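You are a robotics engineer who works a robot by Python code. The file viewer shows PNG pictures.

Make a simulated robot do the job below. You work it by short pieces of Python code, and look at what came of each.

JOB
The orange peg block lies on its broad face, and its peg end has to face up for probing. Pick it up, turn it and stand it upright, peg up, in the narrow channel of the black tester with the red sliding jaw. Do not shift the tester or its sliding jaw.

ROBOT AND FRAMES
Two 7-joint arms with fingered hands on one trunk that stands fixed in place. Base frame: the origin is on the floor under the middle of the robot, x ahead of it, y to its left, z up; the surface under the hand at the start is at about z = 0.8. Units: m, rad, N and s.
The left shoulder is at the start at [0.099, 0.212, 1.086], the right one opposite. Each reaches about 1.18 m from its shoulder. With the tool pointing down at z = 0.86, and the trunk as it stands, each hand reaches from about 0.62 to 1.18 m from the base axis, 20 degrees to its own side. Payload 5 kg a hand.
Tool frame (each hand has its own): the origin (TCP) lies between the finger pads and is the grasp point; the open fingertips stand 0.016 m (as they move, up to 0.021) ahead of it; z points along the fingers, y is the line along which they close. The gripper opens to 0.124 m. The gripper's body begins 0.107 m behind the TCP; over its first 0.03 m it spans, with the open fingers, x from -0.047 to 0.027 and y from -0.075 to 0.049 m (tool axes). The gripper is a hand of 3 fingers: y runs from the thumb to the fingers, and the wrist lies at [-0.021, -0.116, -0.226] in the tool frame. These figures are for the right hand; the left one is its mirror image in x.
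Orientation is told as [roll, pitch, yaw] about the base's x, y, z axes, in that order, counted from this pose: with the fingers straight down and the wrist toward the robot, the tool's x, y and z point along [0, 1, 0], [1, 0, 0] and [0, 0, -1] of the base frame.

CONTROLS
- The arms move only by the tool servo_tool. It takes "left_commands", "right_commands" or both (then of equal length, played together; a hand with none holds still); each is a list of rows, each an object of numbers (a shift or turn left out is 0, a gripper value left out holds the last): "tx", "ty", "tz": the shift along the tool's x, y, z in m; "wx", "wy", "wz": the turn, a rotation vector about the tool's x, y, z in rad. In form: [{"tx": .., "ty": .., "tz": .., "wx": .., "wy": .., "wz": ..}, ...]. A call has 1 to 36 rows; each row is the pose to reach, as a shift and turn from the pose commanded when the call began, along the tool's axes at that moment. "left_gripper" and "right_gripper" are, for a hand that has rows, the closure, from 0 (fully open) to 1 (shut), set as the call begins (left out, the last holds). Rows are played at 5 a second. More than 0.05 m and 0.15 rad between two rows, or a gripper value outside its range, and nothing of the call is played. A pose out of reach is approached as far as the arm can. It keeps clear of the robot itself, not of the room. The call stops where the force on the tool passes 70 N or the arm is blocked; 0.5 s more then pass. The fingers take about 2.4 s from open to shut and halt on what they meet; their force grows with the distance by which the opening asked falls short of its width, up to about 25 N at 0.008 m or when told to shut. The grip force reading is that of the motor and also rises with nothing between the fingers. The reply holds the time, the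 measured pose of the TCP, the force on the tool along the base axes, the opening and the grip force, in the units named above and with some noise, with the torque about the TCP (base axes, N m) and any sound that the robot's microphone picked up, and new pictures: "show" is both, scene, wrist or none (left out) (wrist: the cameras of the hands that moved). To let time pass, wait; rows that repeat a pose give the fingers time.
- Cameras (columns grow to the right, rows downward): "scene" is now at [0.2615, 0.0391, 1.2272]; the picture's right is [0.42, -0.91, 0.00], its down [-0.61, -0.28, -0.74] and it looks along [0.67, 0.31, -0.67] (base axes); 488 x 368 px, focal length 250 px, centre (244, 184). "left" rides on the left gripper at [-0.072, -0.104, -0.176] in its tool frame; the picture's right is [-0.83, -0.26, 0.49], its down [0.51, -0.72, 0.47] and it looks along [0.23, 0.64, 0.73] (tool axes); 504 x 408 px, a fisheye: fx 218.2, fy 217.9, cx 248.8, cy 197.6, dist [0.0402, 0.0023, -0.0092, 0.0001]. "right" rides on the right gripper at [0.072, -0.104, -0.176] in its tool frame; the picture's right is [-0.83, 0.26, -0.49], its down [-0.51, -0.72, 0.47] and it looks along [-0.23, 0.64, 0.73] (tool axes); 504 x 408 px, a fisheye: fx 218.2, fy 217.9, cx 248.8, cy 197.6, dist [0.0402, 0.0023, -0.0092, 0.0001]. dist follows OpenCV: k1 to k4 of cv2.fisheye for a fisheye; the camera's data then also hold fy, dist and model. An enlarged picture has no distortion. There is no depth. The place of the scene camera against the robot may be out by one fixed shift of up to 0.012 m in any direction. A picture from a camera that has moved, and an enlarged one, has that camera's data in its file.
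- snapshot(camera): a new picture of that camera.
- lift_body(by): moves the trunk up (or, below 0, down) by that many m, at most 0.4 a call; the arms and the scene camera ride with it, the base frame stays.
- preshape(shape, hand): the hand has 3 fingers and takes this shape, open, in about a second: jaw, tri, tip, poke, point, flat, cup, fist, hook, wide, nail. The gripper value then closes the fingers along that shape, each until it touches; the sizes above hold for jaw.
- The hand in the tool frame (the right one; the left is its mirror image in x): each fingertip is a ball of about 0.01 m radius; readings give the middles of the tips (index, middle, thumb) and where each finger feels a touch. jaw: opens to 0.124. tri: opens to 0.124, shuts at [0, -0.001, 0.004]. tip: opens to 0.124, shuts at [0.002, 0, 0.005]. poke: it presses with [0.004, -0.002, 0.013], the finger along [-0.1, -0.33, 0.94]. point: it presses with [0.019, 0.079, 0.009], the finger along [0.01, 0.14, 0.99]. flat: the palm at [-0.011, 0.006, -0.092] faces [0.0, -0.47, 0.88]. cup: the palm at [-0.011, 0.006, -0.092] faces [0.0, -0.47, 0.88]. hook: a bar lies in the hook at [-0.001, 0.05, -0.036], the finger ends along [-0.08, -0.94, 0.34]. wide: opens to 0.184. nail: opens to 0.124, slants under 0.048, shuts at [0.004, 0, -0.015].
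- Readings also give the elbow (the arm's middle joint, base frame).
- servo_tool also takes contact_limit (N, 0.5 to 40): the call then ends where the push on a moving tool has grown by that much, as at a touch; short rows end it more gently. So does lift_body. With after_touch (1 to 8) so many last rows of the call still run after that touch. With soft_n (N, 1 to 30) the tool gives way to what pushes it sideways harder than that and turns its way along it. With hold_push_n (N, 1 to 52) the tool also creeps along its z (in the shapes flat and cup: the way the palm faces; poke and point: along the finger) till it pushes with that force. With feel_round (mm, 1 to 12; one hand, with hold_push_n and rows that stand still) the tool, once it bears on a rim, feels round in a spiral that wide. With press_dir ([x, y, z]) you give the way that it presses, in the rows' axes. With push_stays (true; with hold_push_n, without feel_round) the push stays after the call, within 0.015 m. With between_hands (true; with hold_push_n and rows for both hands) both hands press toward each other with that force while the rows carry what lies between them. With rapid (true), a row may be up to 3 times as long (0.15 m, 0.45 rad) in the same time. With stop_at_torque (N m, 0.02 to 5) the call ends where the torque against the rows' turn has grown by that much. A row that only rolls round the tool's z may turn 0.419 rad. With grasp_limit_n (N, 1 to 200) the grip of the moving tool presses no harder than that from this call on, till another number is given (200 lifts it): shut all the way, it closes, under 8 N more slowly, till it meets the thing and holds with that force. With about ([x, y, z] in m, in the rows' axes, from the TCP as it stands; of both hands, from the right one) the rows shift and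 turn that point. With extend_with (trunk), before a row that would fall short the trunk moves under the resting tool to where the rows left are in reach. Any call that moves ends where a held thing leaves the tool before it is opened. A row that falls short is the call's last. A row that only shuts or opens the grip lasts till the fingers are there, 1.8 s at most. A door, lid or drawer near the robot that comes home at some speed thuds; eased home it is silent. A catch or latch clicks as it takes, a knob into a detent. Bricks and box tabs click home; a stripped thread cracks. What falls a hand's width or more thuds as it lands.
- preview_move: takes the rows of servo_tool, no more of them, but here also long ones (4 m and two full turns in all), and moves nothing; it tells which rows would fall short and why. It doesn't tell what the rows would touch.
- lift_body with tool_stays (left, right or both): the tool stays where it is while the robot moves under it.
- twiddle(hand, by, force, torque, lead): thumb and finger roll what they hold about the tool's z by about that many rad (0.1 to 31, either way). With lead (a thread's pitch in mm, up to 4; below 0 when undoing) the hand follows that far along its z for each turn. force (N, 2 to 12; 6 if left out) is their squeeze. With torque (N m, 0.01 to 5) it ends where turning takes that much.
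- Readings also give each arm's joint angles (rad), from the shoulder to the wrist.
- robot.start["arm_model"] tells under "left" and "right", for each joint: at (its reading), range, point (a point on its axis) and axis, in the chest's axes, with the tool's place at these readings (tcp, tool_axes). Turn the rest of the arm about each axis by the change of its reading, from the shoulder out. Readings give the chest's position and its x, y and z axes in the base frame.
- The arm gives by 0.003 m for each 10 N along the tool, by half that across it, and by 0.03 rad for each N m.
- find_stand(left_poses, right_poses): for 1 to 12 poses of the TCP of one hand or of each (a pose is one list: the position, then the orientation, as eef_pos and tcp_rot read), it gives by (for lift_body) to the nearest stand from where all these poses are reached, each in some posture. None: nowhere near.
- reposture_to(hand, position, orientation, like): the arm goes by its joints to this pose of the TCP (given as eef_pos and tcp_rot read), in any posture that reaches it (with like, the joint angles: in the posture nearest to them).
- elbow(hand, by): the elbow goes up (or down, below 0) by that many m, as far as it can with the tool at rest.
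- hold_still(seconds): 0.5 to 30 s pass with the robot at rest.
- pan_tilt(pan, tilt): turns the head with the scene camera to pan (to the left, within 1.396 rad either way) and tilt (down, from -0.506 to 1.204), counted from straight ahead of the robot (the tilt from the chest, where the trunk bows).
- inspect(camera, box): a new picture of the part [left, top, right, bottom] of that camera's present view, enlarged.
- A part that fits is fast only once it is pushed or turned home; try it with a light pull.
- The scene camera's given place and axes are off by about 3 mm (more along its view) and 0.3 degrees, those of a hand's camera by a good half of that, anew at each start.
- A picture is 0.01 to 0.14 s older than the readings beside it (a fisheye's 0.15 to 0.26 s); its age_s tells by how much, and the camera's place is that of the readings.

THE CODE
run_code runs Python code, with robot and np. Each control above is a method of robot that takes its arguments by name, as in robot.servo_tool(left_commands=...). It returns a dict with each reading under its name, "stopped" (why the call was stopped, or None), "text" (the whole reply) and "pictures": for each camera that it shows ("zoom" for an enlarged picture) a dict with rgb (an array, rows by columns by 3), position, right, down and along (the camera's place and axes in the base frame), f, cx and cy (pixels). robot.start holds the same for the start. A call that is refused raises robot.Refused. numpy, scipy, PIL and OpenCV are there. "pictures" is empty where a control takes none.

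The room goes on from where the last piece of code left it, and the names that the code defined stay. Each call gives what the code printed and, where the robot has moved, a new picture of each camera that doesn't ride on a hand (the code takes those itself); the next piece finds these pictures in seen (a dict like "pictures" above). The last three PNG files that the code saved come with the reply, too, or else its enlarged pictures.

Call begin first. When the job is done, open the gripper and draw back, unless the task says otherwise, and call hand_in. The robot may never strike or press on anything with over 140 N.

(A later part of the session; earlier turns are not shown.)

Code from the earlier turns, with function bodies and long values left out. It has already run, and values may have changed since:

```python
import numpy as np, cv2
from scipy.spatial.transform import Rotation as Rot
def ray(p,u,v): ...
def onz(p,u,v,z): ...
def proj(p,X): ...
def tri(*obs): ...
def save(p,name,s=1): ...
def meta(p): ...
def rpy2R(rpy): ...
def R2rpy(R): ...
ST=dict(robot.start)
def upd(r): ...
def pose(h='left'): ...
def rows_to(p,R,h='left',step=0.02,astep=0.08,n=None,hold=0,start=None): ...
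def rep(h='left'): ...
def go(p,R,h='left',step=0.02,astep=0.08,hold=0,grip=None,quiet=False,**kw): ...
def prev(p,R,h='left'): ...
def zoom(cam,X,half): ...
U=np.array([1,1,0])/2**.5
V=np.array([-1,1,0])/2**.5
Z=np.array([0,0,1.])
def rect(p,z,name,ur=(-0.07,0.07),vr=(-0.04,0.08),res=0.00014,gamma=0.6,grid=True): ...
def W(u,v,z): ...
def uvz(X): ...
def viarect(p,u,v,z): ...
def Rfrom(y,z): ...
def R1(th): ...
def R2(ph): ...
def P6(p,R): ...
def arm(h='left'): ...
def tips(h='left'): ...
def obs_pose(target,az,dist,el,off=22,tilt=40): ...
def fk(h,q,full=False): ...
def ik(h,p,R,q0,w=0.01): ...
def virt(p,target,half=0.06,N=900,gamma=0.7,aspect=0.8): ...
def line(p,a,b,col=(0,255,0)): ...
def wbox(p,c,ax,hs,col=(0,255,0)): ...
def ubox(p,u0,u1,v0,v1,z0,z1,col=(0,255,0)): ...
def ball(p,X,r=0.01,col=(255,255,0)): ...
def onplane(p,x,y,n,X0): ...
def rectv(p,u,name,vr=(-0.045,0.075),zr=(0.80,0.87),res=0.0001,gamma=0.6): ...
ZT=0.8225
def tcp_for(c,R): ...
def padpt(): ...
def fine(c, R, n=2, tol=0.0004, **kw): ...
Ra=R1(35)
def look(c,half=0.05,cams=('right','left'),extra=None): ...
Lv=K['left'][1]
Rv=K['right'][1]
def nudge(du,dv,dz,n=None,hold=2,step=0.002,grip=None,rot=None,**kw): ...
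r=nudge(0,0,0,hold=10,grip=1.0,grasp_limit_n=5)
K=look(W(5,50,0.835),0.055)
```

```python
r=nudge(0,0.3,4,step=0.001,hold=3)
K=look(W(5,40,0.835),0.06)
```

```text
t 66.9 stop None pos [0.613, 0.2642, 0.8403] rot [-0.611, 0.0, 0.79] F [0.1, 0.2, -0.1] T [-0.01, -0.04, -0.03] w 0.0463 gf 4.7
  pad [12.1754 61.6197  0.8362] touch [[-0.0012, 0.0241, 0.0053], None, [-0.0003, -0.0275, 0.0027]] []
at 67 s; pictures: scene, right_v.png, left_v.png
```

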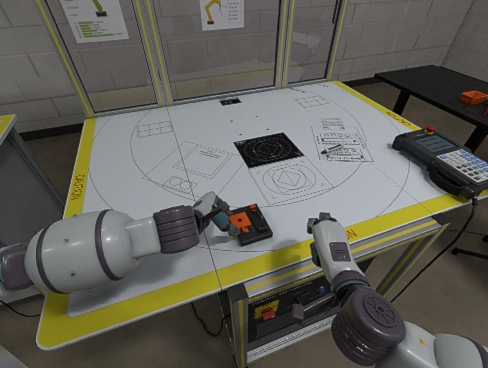

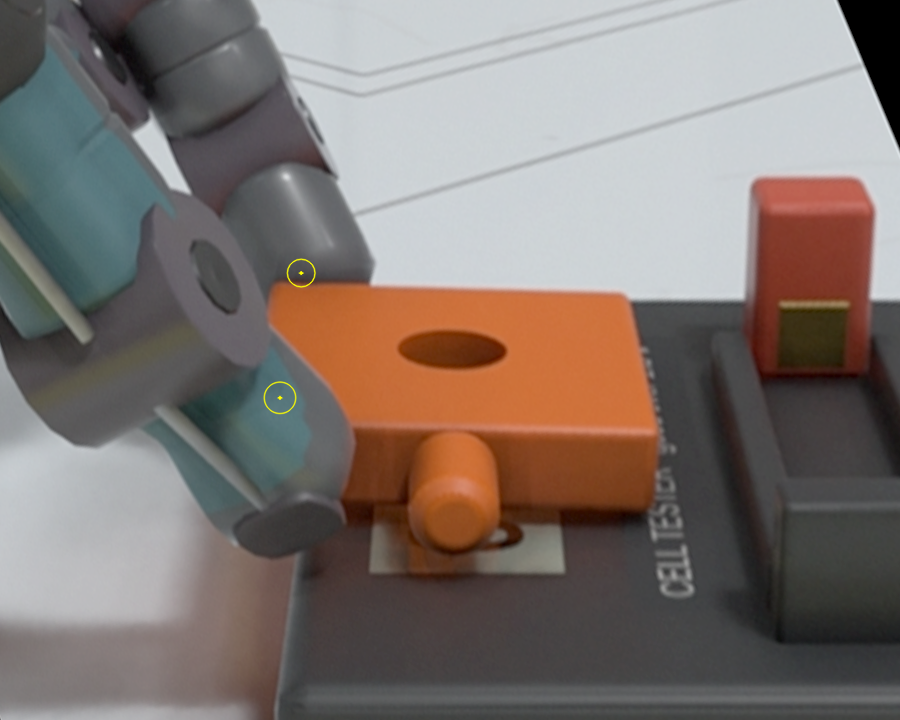

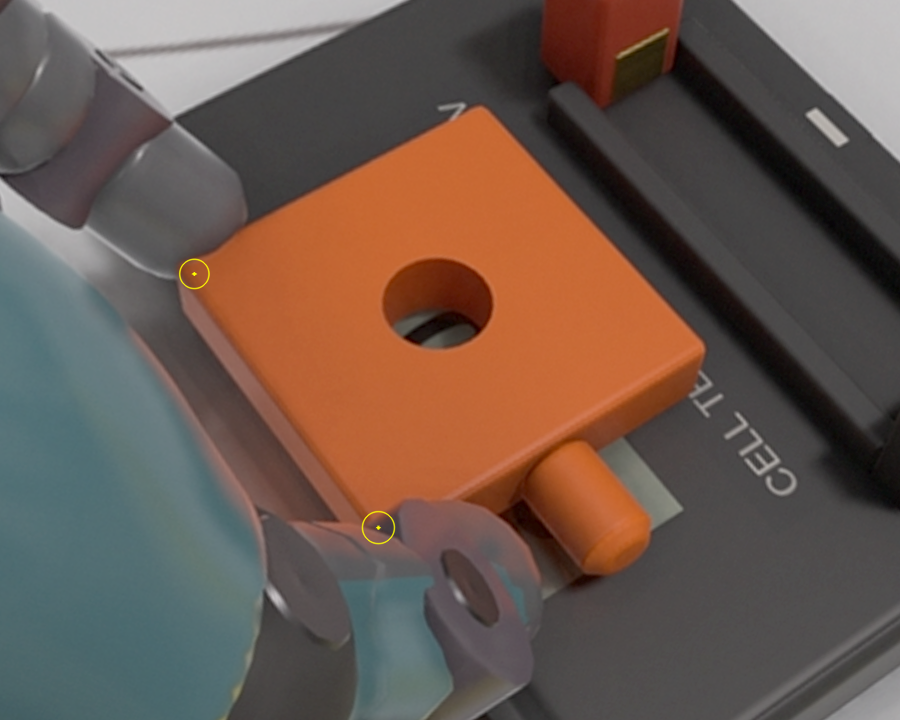

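```python
r=nudge(0,0,3.5,step=0.0015,hold=1)
r=nudge(-59,0,0,step=0.004,hold=3,contact_limit=3)
K=look(W(-45,40,0.83),0.06)
```

```text
t 67.8 stop None pos [0.612, 0.265, 0.8444] rot [-0.611, 0.0, 0.79] F [-0.2, -0.2, 0.1] T [0.01, 0.0, -0.01] w 0.0463 gf 5.0
  pad [12.034  62.8925  0.8403] touch [[-0.0009, 0.024, 0.0047], None, [0.0, -0.0284, 0.0033]] []
t 71.6 stop None pos [0.5709, 0.2223, 0.8442] rot [-0.611, 0.0, 0.79] F [0.2, 0.2, -0.4] T [-0.02, 0.0, 0.01] w 0.0463 gf 4.8
  pad [-47.2215  61.7612   0.8401] touch [[-0.001, 0.0238, 0.0049], None, [0.0, -0.0285, 0.003]] []
at 72 s; pictures: scene, right_v.png, left_v.png
```

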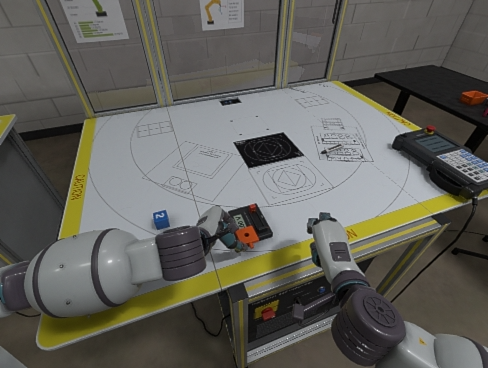

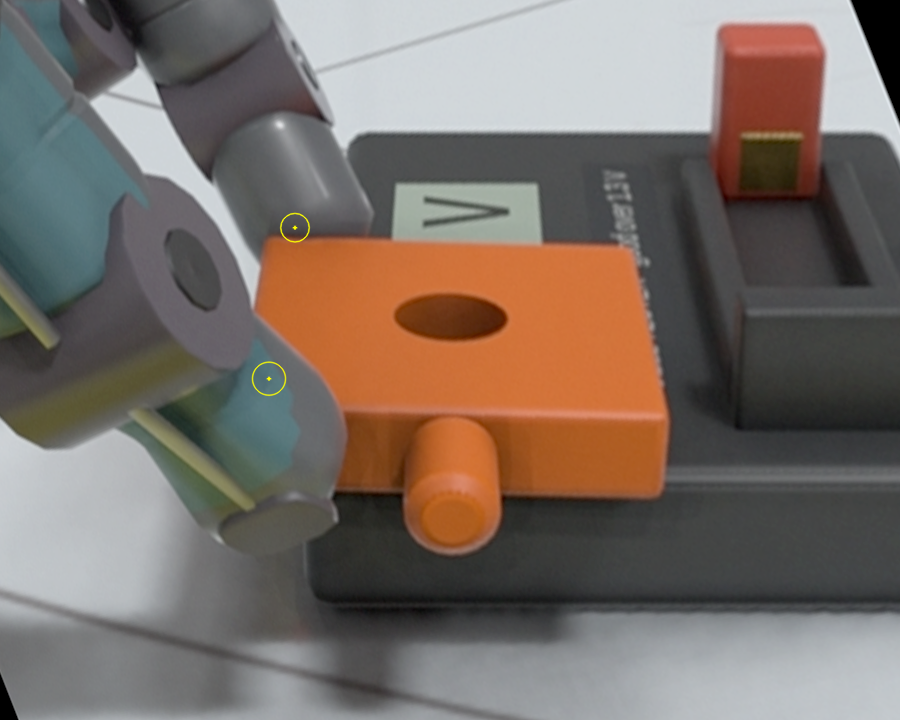

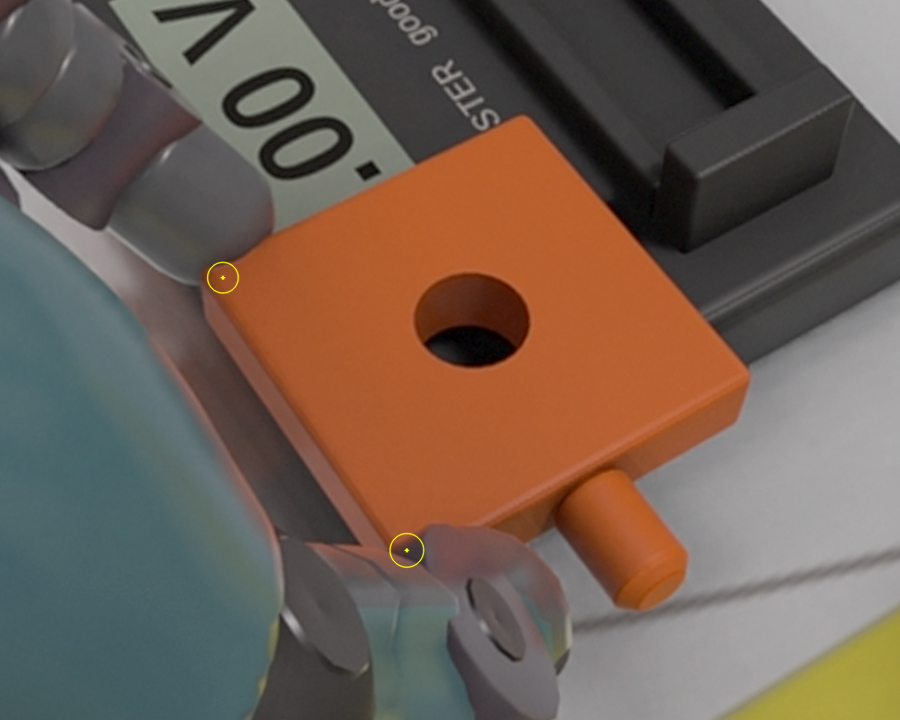

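```python
Lv=K['left'][1];Rv=K['right'][1]
zb=ZT+0.0113+0.006
print('hole',uvz(onz(Lv,472,320,zb)),'nr',uvz(onz(Lv,748,372,zb)),'fr',uvz(onz(Lv,525,115,zb)))
print('edge hl',uvz(onz(Lv,780,286,ZT-0.0005)),uvz(onz(Lv,890,215,ZT-0.0005)),'wall foot',uvz(onz(Lv,687,251,ZT)),uvz(onz(Lv,833,176,ZT)),'bottom',uvz(onz(Lv,750,362,0.803)))
for k,a,b in [('hole',(472,320),(451,317)),('nr',(748,372),(665,416)),('wallfoot',(687,251),(739,429))]:
    X,e=tri((Lv,*a),(Rv,*b)); print(k,uvz(X),np.round(e,4))
```

```text
hole [-46.5381  37.624    0.8398] nr [-71.4928  12.1312   0.8398] fr [-21.5391  13.2957   0.8398]
edge hl [-54.831   -9.1437   0.822 ] [-53.2263 -30.4827   0.822 ] wall foot [-43.1645  -1.1949   0.8225] [-43.4261 -27.5487   0.8225] bottom [-54.7451  -7.2903   0.803 ]
hole [-46.0876  38.4859   0.8377] [0.0016 0.0016]
nr [-70.6781  12.2493   0.8364] [0.0017 0.0017]
wallfoot [-42.2355  -0.9225   0.8193] [0.0017 0.0017]
at 72 s; pictures: none, as the robot has not moved
```

```python
r=nudge(0,0.5,-5.8,step=0.0008,hold=3,contact_limit=2)
K=look(W(-45,40,0.83),0.06)
```

```text
t 74.0 stop None pos [0.5704, 0.2231, 0.8388] rot [-0.611, 0.0, 0.79] F [1.0, 0.7, 0.6] T [0.01, 0.02, 0.03] w 0.0463 gf 5.2
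  pad [-47.0094  62.6804   0.8347] touch [[-0.0012, 0.0241, 0.0051], None, [0.0003, -0.0282, 0.0034]] []
at 74 s; pictures: scene, right_v.png, left_v.png
```

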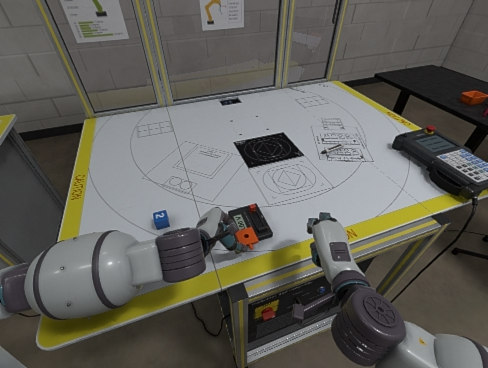

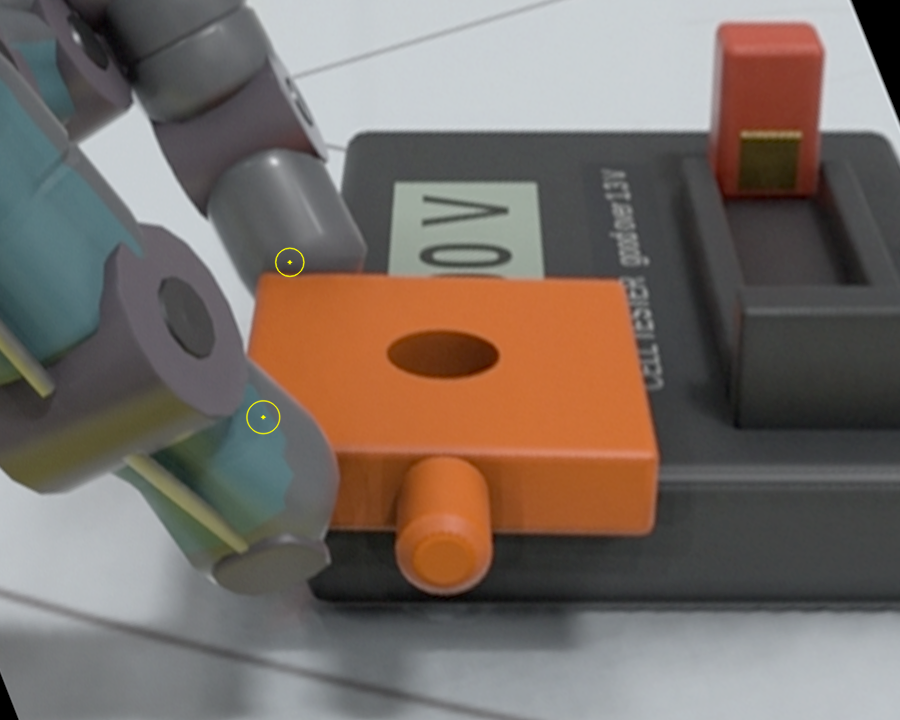

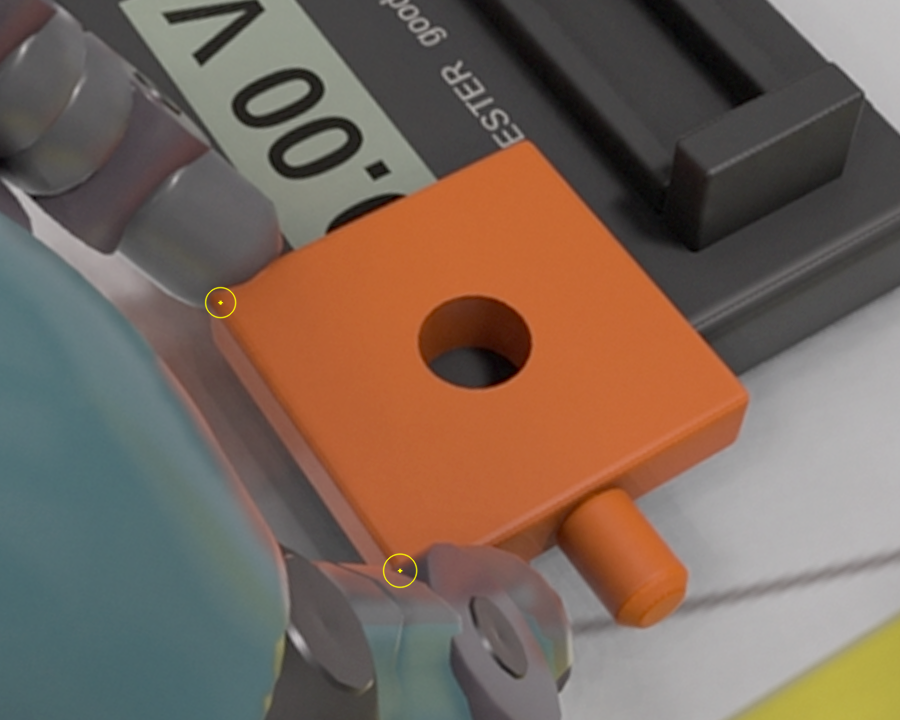

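```python
r=nudge(0,0,-0.7,n=1,hold=2)
r=nudge(0,0,0,hold=6,grip=0.47)
K=look(W(-45,40,0.83),0.06,cams=('right',)); save(K['right'][1],'before.png')
r=nudge(0,15,50,step=0.005,hold=2)
K=look(W(-45,40,0.83),0.06)
```

```text
t 74.7 stop None pos [0.5704, 0.2231, 0.8388] rot [-0.611, 0.0, 0.79] F [-0.6, -1.1, 0.2] T [0.01, 0.0, -0.02] w 0.0463 gf 4.6
  pad [-47.0094  62.6804   0.8347] touch [[-0.0016, 0.0233, 0.0049], None, [0.0004, -0.0284, 0.0029]] []
t 77.3 stop None pos [0.5704, 0.2231, 0.8388] rot [-0.611, 0.0, 0.79] F [0.8, 0.1, -0.4] T [0.02, 0.0, 0.0] w 0.0662 gf 0.1
  pad [-47.0094  62.6804   0.8347] touch None []
t 80.0 stop None pos [0.5605, 0.2325, 0.8879] rot [-0.611, -0.002, 0.79] F [0.1, 1.0, 0.9] T [0.02, -0.01, 0.0] w 0.0662 gf 0.0
  pad [-47.3548  76.3276   0.8838] touch None []
at 80 s; pictures: scene, before.png, right_v.png, left_v.png
```

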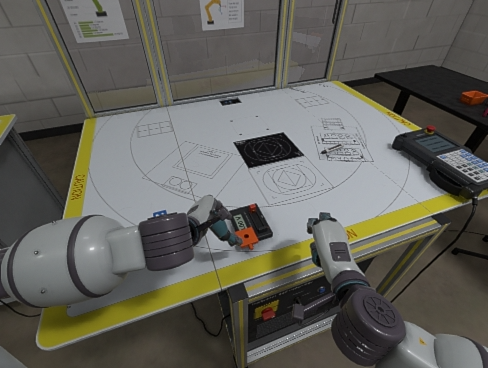

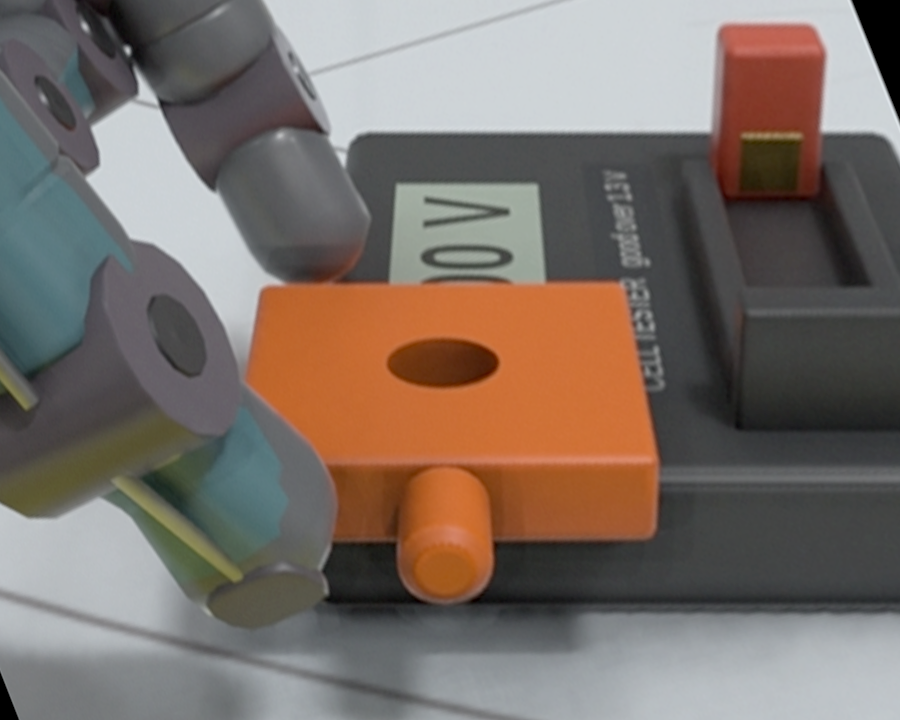

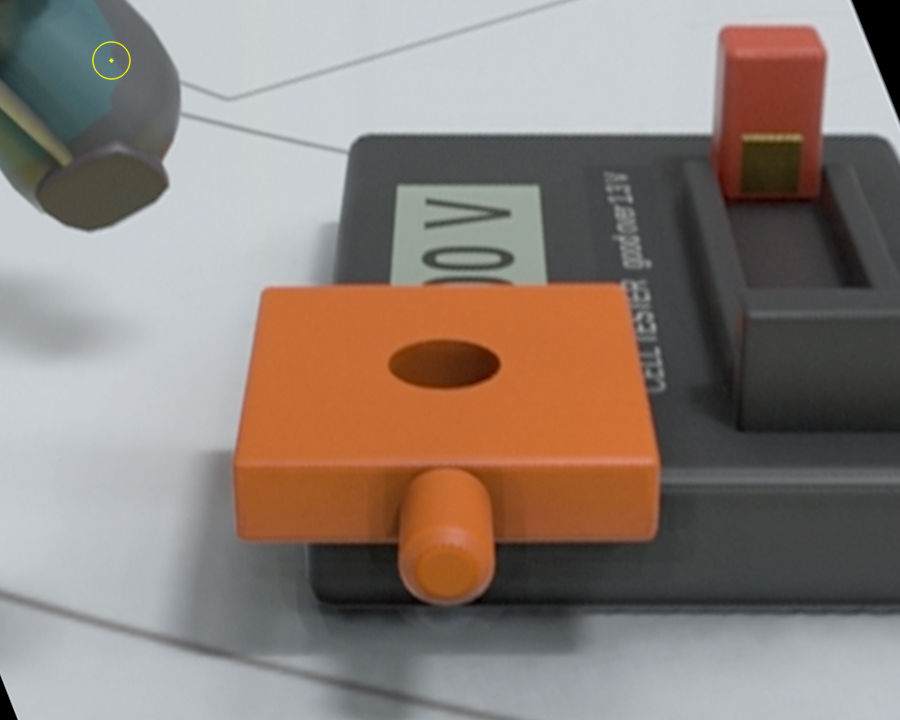

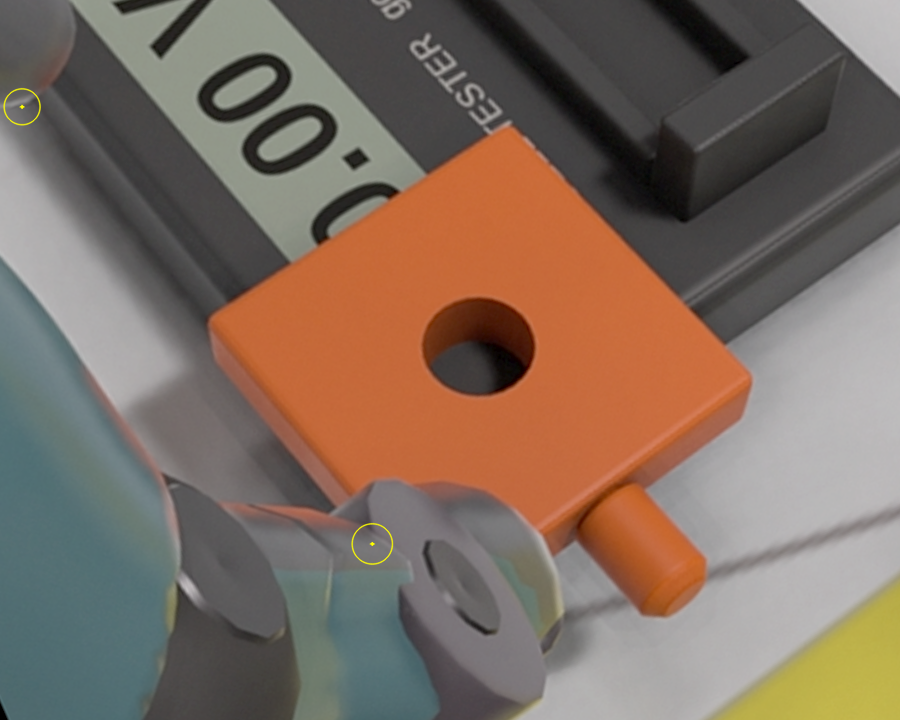

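```python
Kref=K
Rv=K['right'][1];Lv=K['left'][1]
zb=ZT+0.0113
print('R cam', [uvz(onplane(Rv,x,y,U,W(-73.5,0,0))) for x,y in [(235,463),(660,464),(237,541),(657,541)]])
print('L cam', [uvz(onz(Lv,x,y,zb)) for x,y in [(210,322),(510,125),(750,377),(478,346)]])
p2,Rr2=obs_pose(W(-35,10,0.835),112,0.33,20,off=26)
print(p2,uvz(p2))
prev(p2+Z*0.03,Rr2,'right')
q,e=ik('right',p2,Rr2,ST['right_joint angles']); print(q,e,fk('right',q,True)[2][[3,5]])
```

```text
R cam [array([-73.5   ,  65.8972,   0.8301]), array([-73.5   ,  14.2204,   0.8303]), array([-73.5   ,  66.1402,   0.8191]), array([-73.5   ,  14.1194,   0.8194])]
L cam [array([-22.9966,  63.2742,   0.8338]), array([-21.7318,  12.102 ,   0.8338]), array([-72.1763,  11.3706,   0.8338]), array([-47.1859,  37.0285,   0.8338])]
[0.8196 0.0921 0.8799] [  36.5785 -203.2986    0.8799]
every row is in reach
right fingertips at the last pose, as now bent (base frame): [[0.814, 0.11, 0.918], [0.837, 0.108, 0.919], [0.82, 0.078, 0.894]]
[ 1.4966  0.4424 -1.2629  1.1467 -0.6425  0.8317  1.6054] 8.049815933572906e-06 [[ 0.4604 -0.3846  1.0497]
 [ 0.8246 -0.1425  0.9783]]
at 80 s; pictures: scene
```

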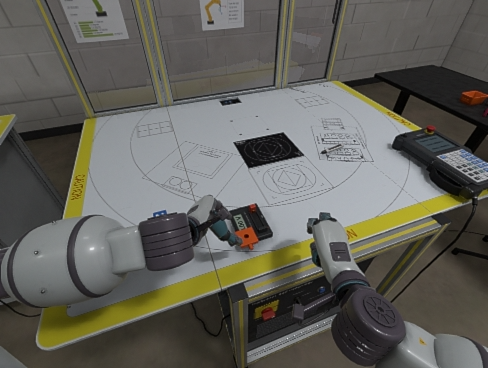

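```python
go(p2+Z*0.03,Rr2,'right'); go(p2,Rr2,'right',step=0.01,hold=2); arm('right')
go(tcp_for(W(-50,60,0.93),Ra),Ra)
Rb=R2(40)
prev(tcp_for(W(-70,40,0.91),Rb),Rb)
for c in (W(-70,40,0.91),W(-66,40,0.829)):
    q,e=ik('left',tcp_for(c,Rb),Rb,ST['left_joint angles']); print(q,e,fk('left',q,True)[2][[3,5]])
```

```text
t 83.5 stop None pos [0.8189, 0.0917, 0.9109] rot [-0.002, -0.699, 1.504] F [-0.3, 0.2, 0.7] T [0.02, 0.04, 0.04] w 0.0199 gf 0.0
t 84.7 stop None pos [0.8208, 0.0922, 0.8788] rot [-0.002, -0.699, 1.502] F [0.5, -0.6, 0.2] T [-0.01, 0.02, -0.02] w 0.0199 gf 0.0
q [1.761, 0.45, -1.78, 1.14, -0.005, 0.747, 1.251] elbow [0.4975, -0.3853, 1.1424]
t 85.7 stop None pos [0.5708, 0.2203, 0.9348] rot [-0.611, 0.0, 0.779] F [0.2, 0.0, 0.9] T [0.0, 0.03, 0.0] w 0.0662 gf 0.1
every row is in reach
left fingertips at the last pose, as now bent (base frame): [[0.604, 0.157, 0.909], [0.549, 0.169, 0.965], [0.542, 0.218, 0.91]]
[ 1.2195  1.0189 -1.2026  2.4772  0.1969 -1.4036  0.3592] 0.00011706525436547406 [[0.2722 0.6017 1.0728]
 [0.3971 0.1775 1.1004]]
[ 0.6895  0.8482 -0.7784  2.3713  0.0203 -1.2941  0.0782] 7.092911868125184e-05 [[0.1743 0.5541 0.9438]
 [0.3999 0.1803 1.0194]]
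at 86 s; pictures: scene
```

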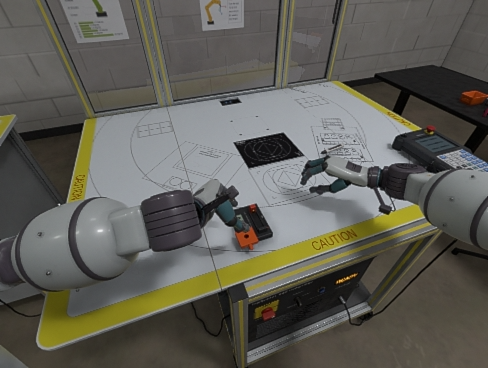

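```python
go(tcp_for(W(-75,40,0.905),Rb),Rb,grip=0.42); arm()
go(tcp_for(W(-72,40,0.855),Rb),Rb,step=0.008,hold=3,contact_limit=3); arm()
print('pad',uvz(padpt()),ST['left_fingertips'])
upd(robot.hold_still(seconds=0.5))
K=look(W(-55,35,0.835),0.06)
```

```text
t 91.1 stop None pos [0.5674, 0.1816, 0.9098] rot [0.701, 0.001, -0.783] F [0.3, 0.2, 0.4] T [0.01, 0.03, 0.0] w 0.0705 gf 0.0
q [1.152, 0.991, -1.143, 2.478, 0.173, -1.424, 0.325] elbow [0.2684, 0.5954, 1.0515]
t 93.9 stop None pos [0.5688, 0.1849, 0.8569] rot [0.701, -0.001, -0.782] F [-1.1, -0.3, -0.1] T [-0.01, 0.02, -0.01] w 0.0705 gf 0.1
q [1.084, 0.991, -1.192, 2.412, 0.065, -1.34, 0.36] elbow [0.2539, 0.5971, 1.0383]
pad [-71.9405  39.6758   0.8531] [[-0.0006, 0.0459, 0.0052], [0.0135, -0.0038, -0.0576], [0.0004, -0.0469, 0.0047]]
at 94 s; pictures: scene, right_v.png, left_v.png
```

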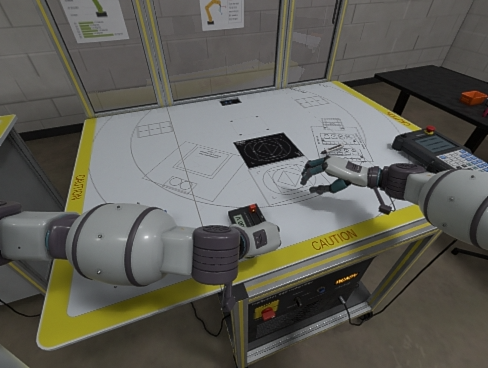

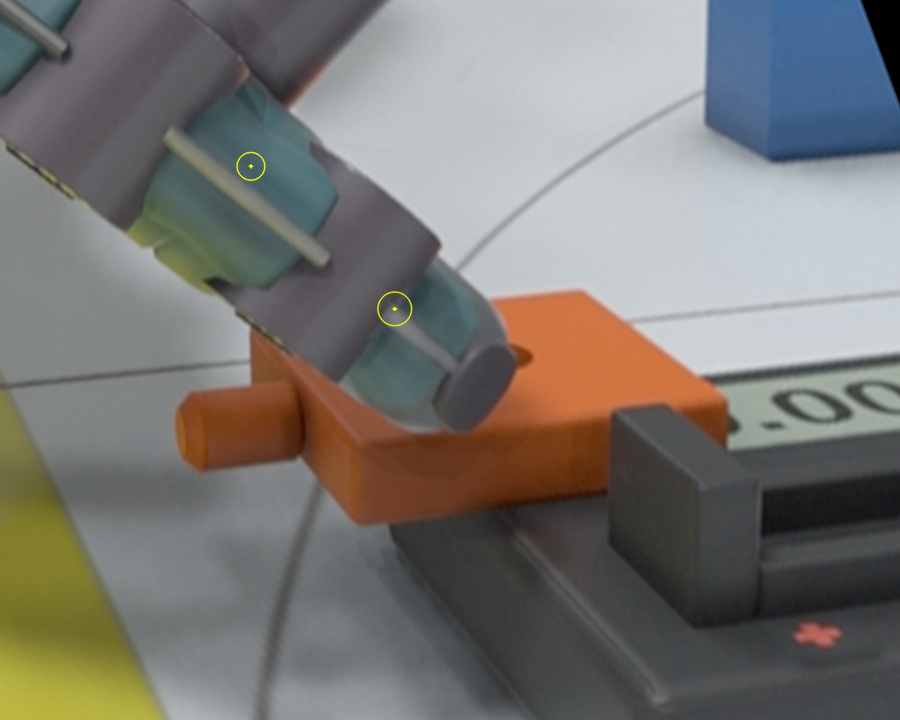

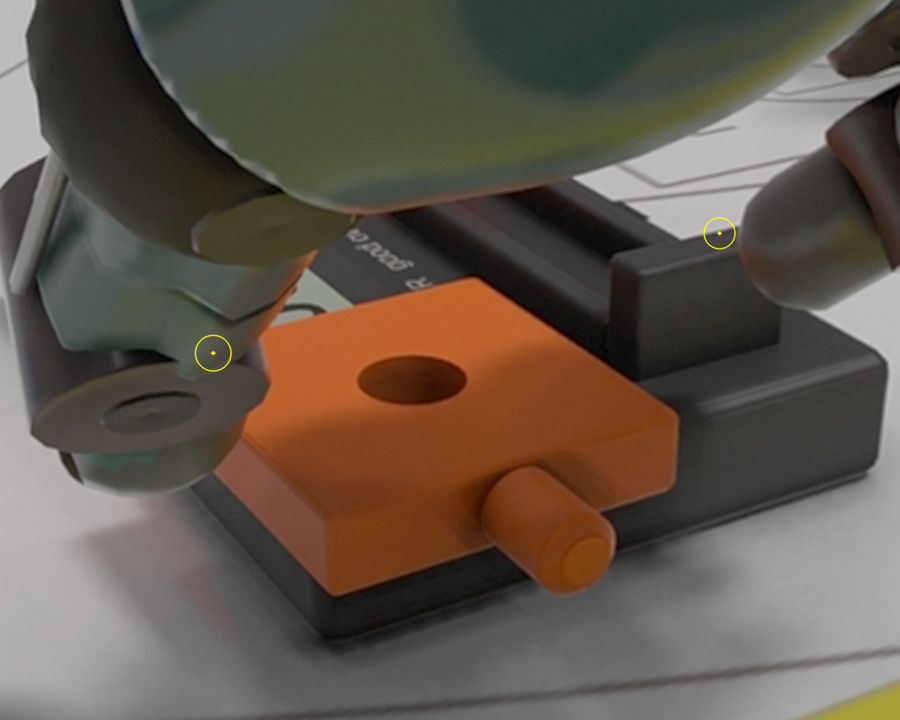

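```python
Rv=K['right'][1];Lv=K['left'][1]
for k,a,b in [('nr_top',(358,442),(677,418)),('nr_bot',(362,523),(674,489)),('fr_top',(727,402),(475,279)),('pegtip',(183,430),(587,560)),('wall nl top',(612,412),(638,272)),('wall nl foot',(610,538),(638,378)),('wall nr foot',(697,624),(779,341))]:
    X,e=tri((Rv,*a),(Lv,*b)); print(k,uvz(X),np.round(e,4))
pl,Rl=pose()
for yy in (0.047,0.05,0.053):
    X=onplane(Rv,476,387,Rl[:,1],pl+yy*Rl[:,1]); print('nail in tool',Rl.T@(X-pl),uvz(X))
for xy in [(358,442),(362,523),(727,402),(495,512)]: print(xy,uvz(onplane(Rv,*xy,V,W(0,14.8,0))))
for xy in [(515,535),(650,700)]: print('edge',uvz(onz(Rv,*xy,ZT-0.001)))
```

```text
nr_top [-75.1239  13.1745   0.8318] [0.0019 0.0019]
nr_bot [-74.9347  12.9202   0.821 ] [0.002 0.002]
fr_top [-24.5615  14.0299   0.8317] [0.0012 0.0012]
pegtip [-91.9119  37.9029   0.8268] [0.0016 0.0016]
wall nl top [-46.3832  -0.5852   0.838 ] [0.0011 0.0011]
wall nl foot [-46.7462  -0.9899   0.8212] [0.0016 0.0016]
wall nr foot [-46.5247 -27.518    0.8211] [0.0017 0.0017]
nail in tool [0.0005 0.047  0.014 ] [-65.4976  -7.2386   0.8466]
nail in tool [0.0005 0.05   0.0125] [-66.5046 -10.2409   0.8477]
nail in tool [0.0004 0.053  0.011 ] [-67.5115 -13.2432   0.8488]
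(358, 442) [-73.5743  14.8      0.8328]
(362, 523) [-73.182   14.8      0.8218]
(727, 402) [-23.6451  14.8      0.8325]
(495, 512) [-55.4825  14.8      0.8211]
edge [-55.893    5.892    0.8215]
edge [-57.1902 -41.9327   0.8215]
at 94 s; pictures: none, as the robot has not moved
```

```python
go(tcp_for(W(-71.5,40,0.8315),Rb),Rb,step=0.002,hold=3,contact_limit=2)
print('pad',uvz(padpt()))
upd(robot.hold_still(seconds=0.5))
K=look(W(-62,25,0.828),0.045,cams=('right',))
K.update(look(W(-68,40,0.83),0.06,cams=('left',)))
```

```text
t 97.5 stop None pos [0.57, 0.1856, 0.835] rot [0.692, 0.001, -0.784] F [0.5, 0.3, 0.0] T [0.01, -0.02, -0.01] w 0.0705 gf 0.0
pad [-70.6316  39.3234   0.8312]
at 98 s; pictures: scene, right_v.png, left_v.png
```

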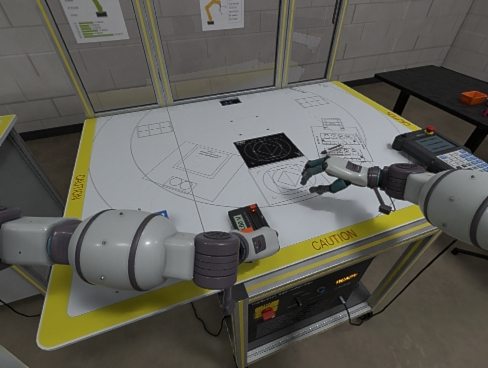

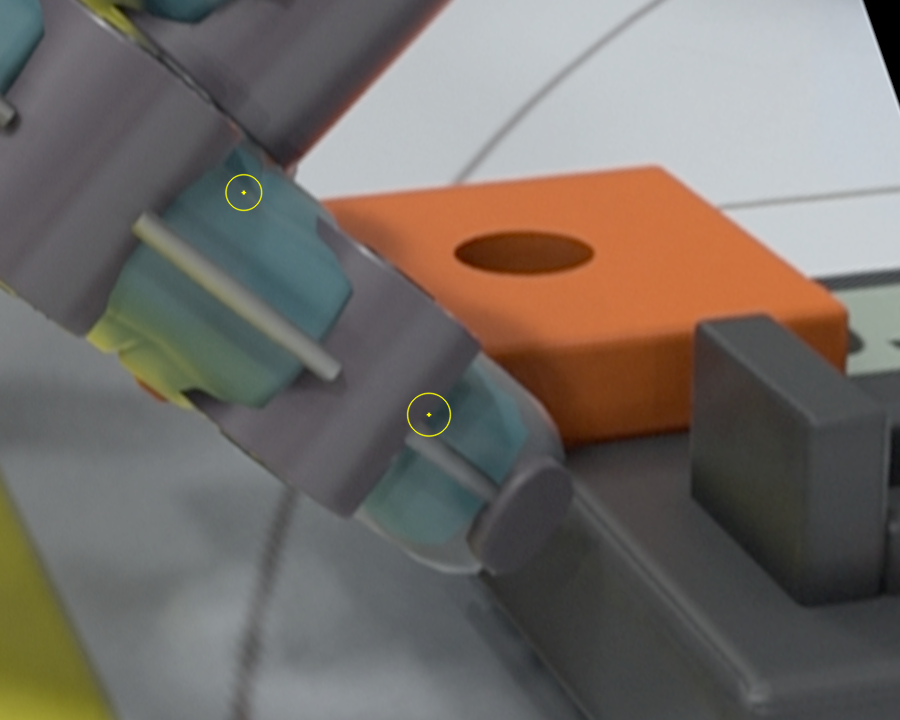

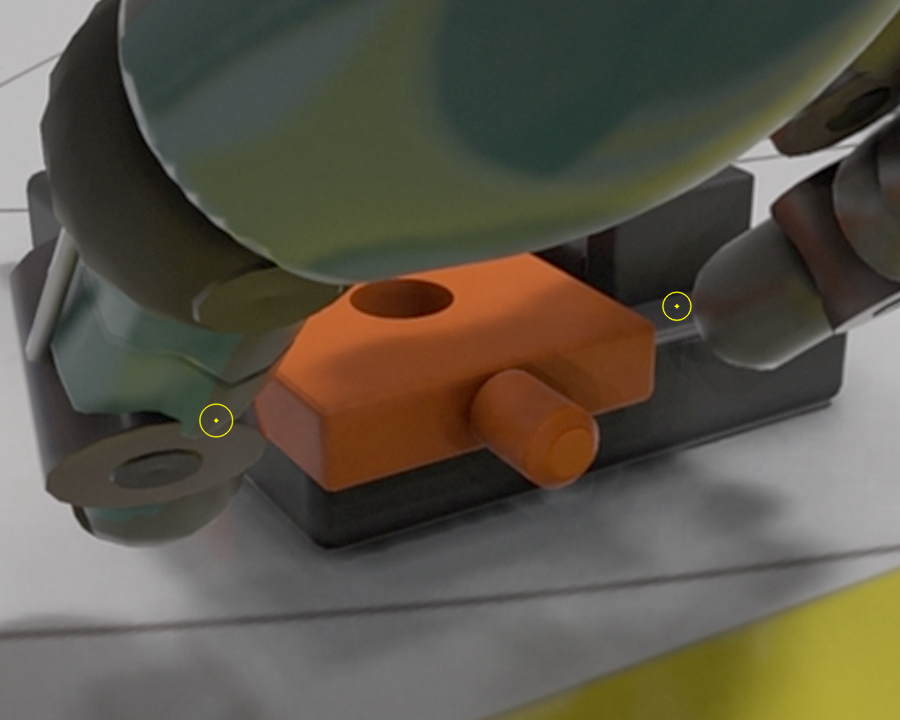

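```python
Rv=K['right'][1]; pl,Rl=pose()
for xy in [(548,458),(566,470),(573,495),(560,530),(535,560),(495,573)]:
    X=onplane(Rv,*xy,Rl[:,1],pl+0.0485*Rl[:,1]); print(xy,Rl.T@(X-pl),uvz(X))
for xy in [(590,500),(745,680)]: print('edge',uvz(onz(Rv,*xy,ZT-0.0015)))
r=nudge(2.2,0.5,-2.2,step=0.001,hold=4,grip=0.52,contact_limit=2)
upd(robot.hold_still(seconds=0.5)); print(ST['left_fingertips'])
K=look(W(-62,25,0.828),0.045,cams=('right',))
K.update(look(W(-68,40,0.83),0.06,cams=('left',)))
```

```text
(548, 458) [0.0055 0.0485 0.0096] [-63.2819  -9.       0.8309]
(566, 470) [0.006  0.0485 0.0118] [-61.5366  -8.9913   0.8295]
(573, 495) [0.0049 0.0485 0.0142] [-60.8258  -8.9838   0.827 ]
(560, 530) [0.0018 0.0485 0.016 ] [-62.0376  -8.9813   0.8236]
(535, 560) [-0.0017  0.0485  0.0165] [-64.4247  -8.984    0.821 ]
(495, 573) [-0.0052  0.0485  0.0147] [-68.2729  -8.9955   0.8202]
edge [-54.9695   2.6453   0.821 ]
edge [-55.4216 -37.8575   0.821 ]
t 100.1 stop None pos [0.5709, 0.1872, 0.8335] rot [0.692, 0.002, -0.782] F [0.1, -0.8, 0.0] T [0.01, -0.03, 0.04] w 0.0593 gf 0.0
  pad [-68.8638  39.8287   0.8297] touch None []
[[-0.0002, 0.0384, 0.0049], [0.0135, -0.0038, -0.0576], [0.0003, -0.0408, 0.0034]]
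at 101 s; pictures: scene, right_v.png, left_v.png
```

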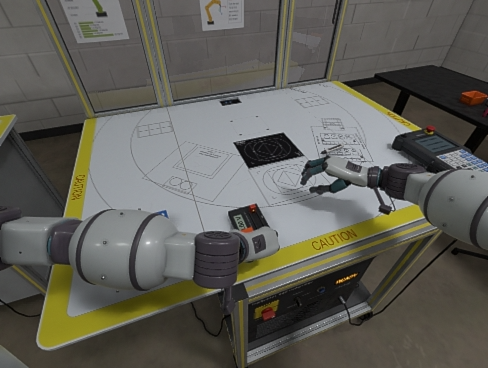

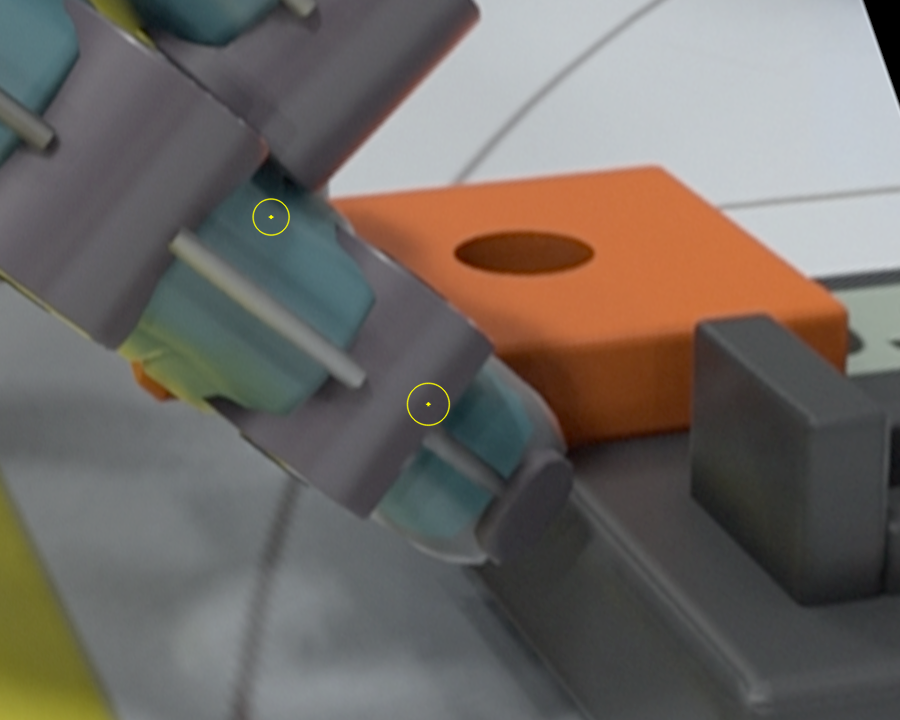

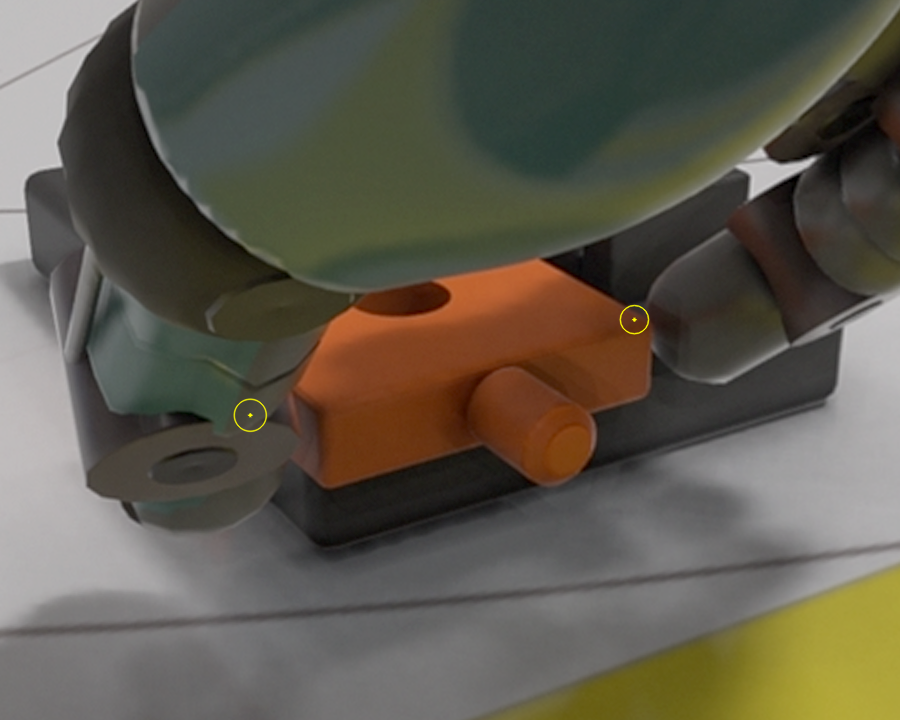

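```python
r=nudge(0.8,0,-1.2,n=2,hold=3,contact_limit=2)
K=look(W(-62,25,0.828),0.045,cams=('right',)); save(K['right'][1],'before.png')
if r.get('left_touch') is None:
    r=nudge(0,0,0,hold=8,grip=1.0,grasp_limit_n=5)
    print(ST['left_fingertips'])
    K=look(W(-62,25,0.828),0.045,cams=('right',))
    K.update(look(W(-68,40,0.83),0.06,cams=('left',)))
```

```text
t 101.8 stop None pos [0.5702, 0.188, 0.8327] rot [0.692, 0.002, -0.782] F [-0.3, 0.4, 0.1] T [-0.02, 0.02, -0.01] w 0.0593 gf 0.0
  pad [-68.7931  40.8893   0.8289] touch None []
t 104.4 stop None pos [0.5702, 0.188, 0.8328] rot [0.692, 0.004, -0.782] F [0.1, 0.0, 0.7] T [-0.01, 0.02, -0.01] w 0.0486 gf 5.2
  pad [-68.7931  40.897    0.829 ] touch [[-0.0011, 0.0263, 0.0054], None, [0.0004, -0.0266, 0.0041]] []
[[-0.0013, 0.0331, 0.0038], [0.012, -0.0044, -0.0686], [0.0001, -0.0353, 0.0038]]
at 104 s; pictures: scene, before.png, right_v.png, left_v.png
```

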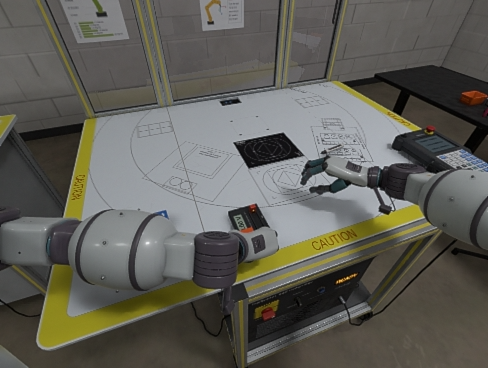

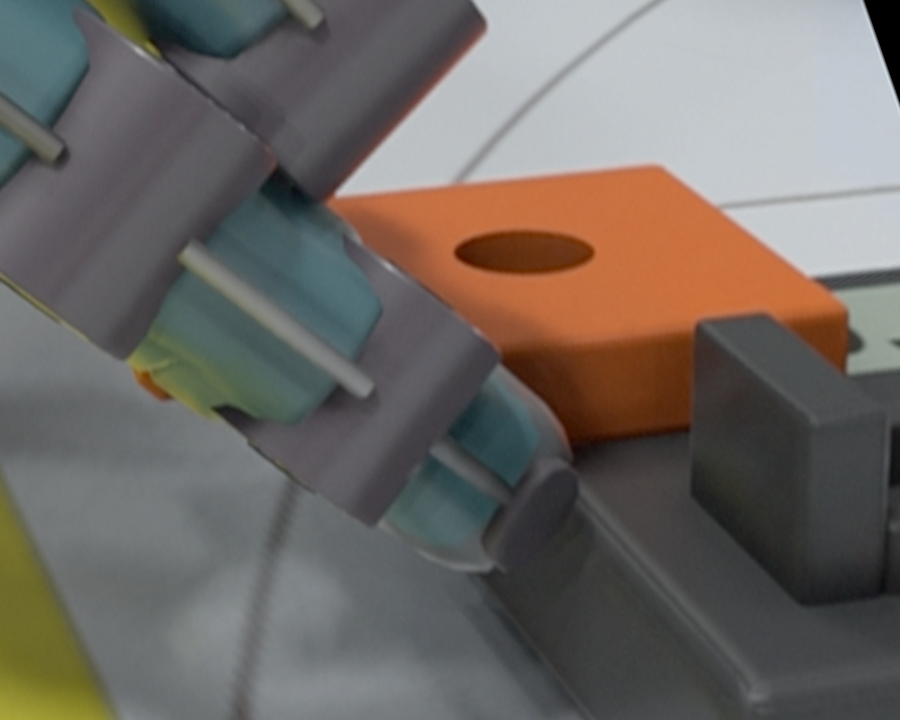

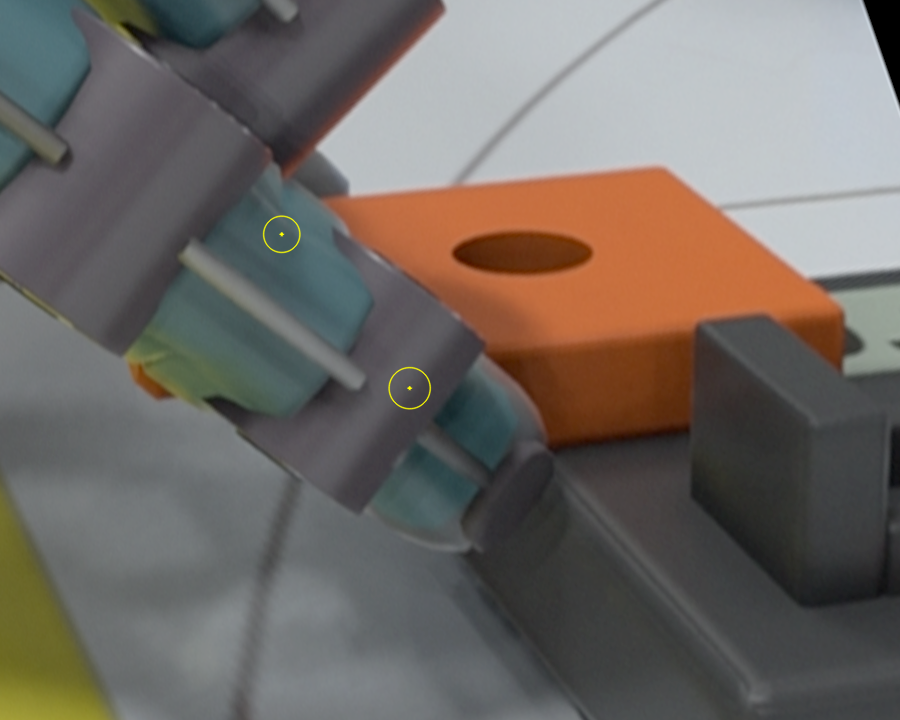

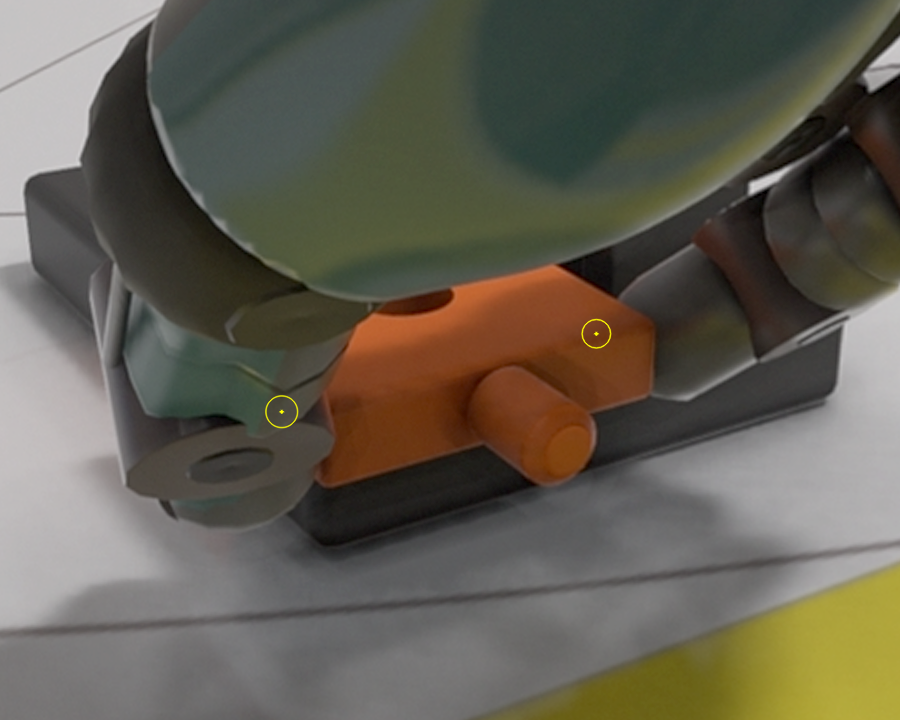

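```python
r=nudge(0,0,0,hold=4,grip=1.0,grasp_limit_n=9)
r=nudge(-2,0,12,step=0.002,hold=3)
print(ST['left_fingertips'])
K=look(W(-55,30,0.838),0.05,cams=('right',))
K.update(look(W(-68,40,0.842),0.06,cams=('left',)))
```

```text
t 105.5 stop None pos [0.5703, 0.188, 0.8328] rot [0.692, 0.002, -0.782] F [0.3, 0.5, 1.2] T [0.0, 0.03, 0.01] w 0.0469 gf 9.2
  pad [-68.7224  40.8186   0.829 ] touch [[-0.0007, 0.0261, 0.0046], None, [-0.0002, -0.0258, 0.0042]] []
t 107.6 stop None pos [0.5703, 0.1866, 0.8436] rot [0.692, 0.002, -0.782] F [0.0, -0.5, 0.4] T [0.01, 0.02, 0.0] w 0.0469 gf 8.5
  pad [-69.7124  39.8287   0.8398] touch [[-0.0008, 0.0263, 0.0051], None, [0.0005, -0.0254, 0.0046]] []
[[-0.001, 0.033, 0.0054], [0.0111, -0.0023, -0.071], [0.0005, -0.0342, 0.0042]]
at 108 s; pictures: scene, right_v.png, left_v.png
```

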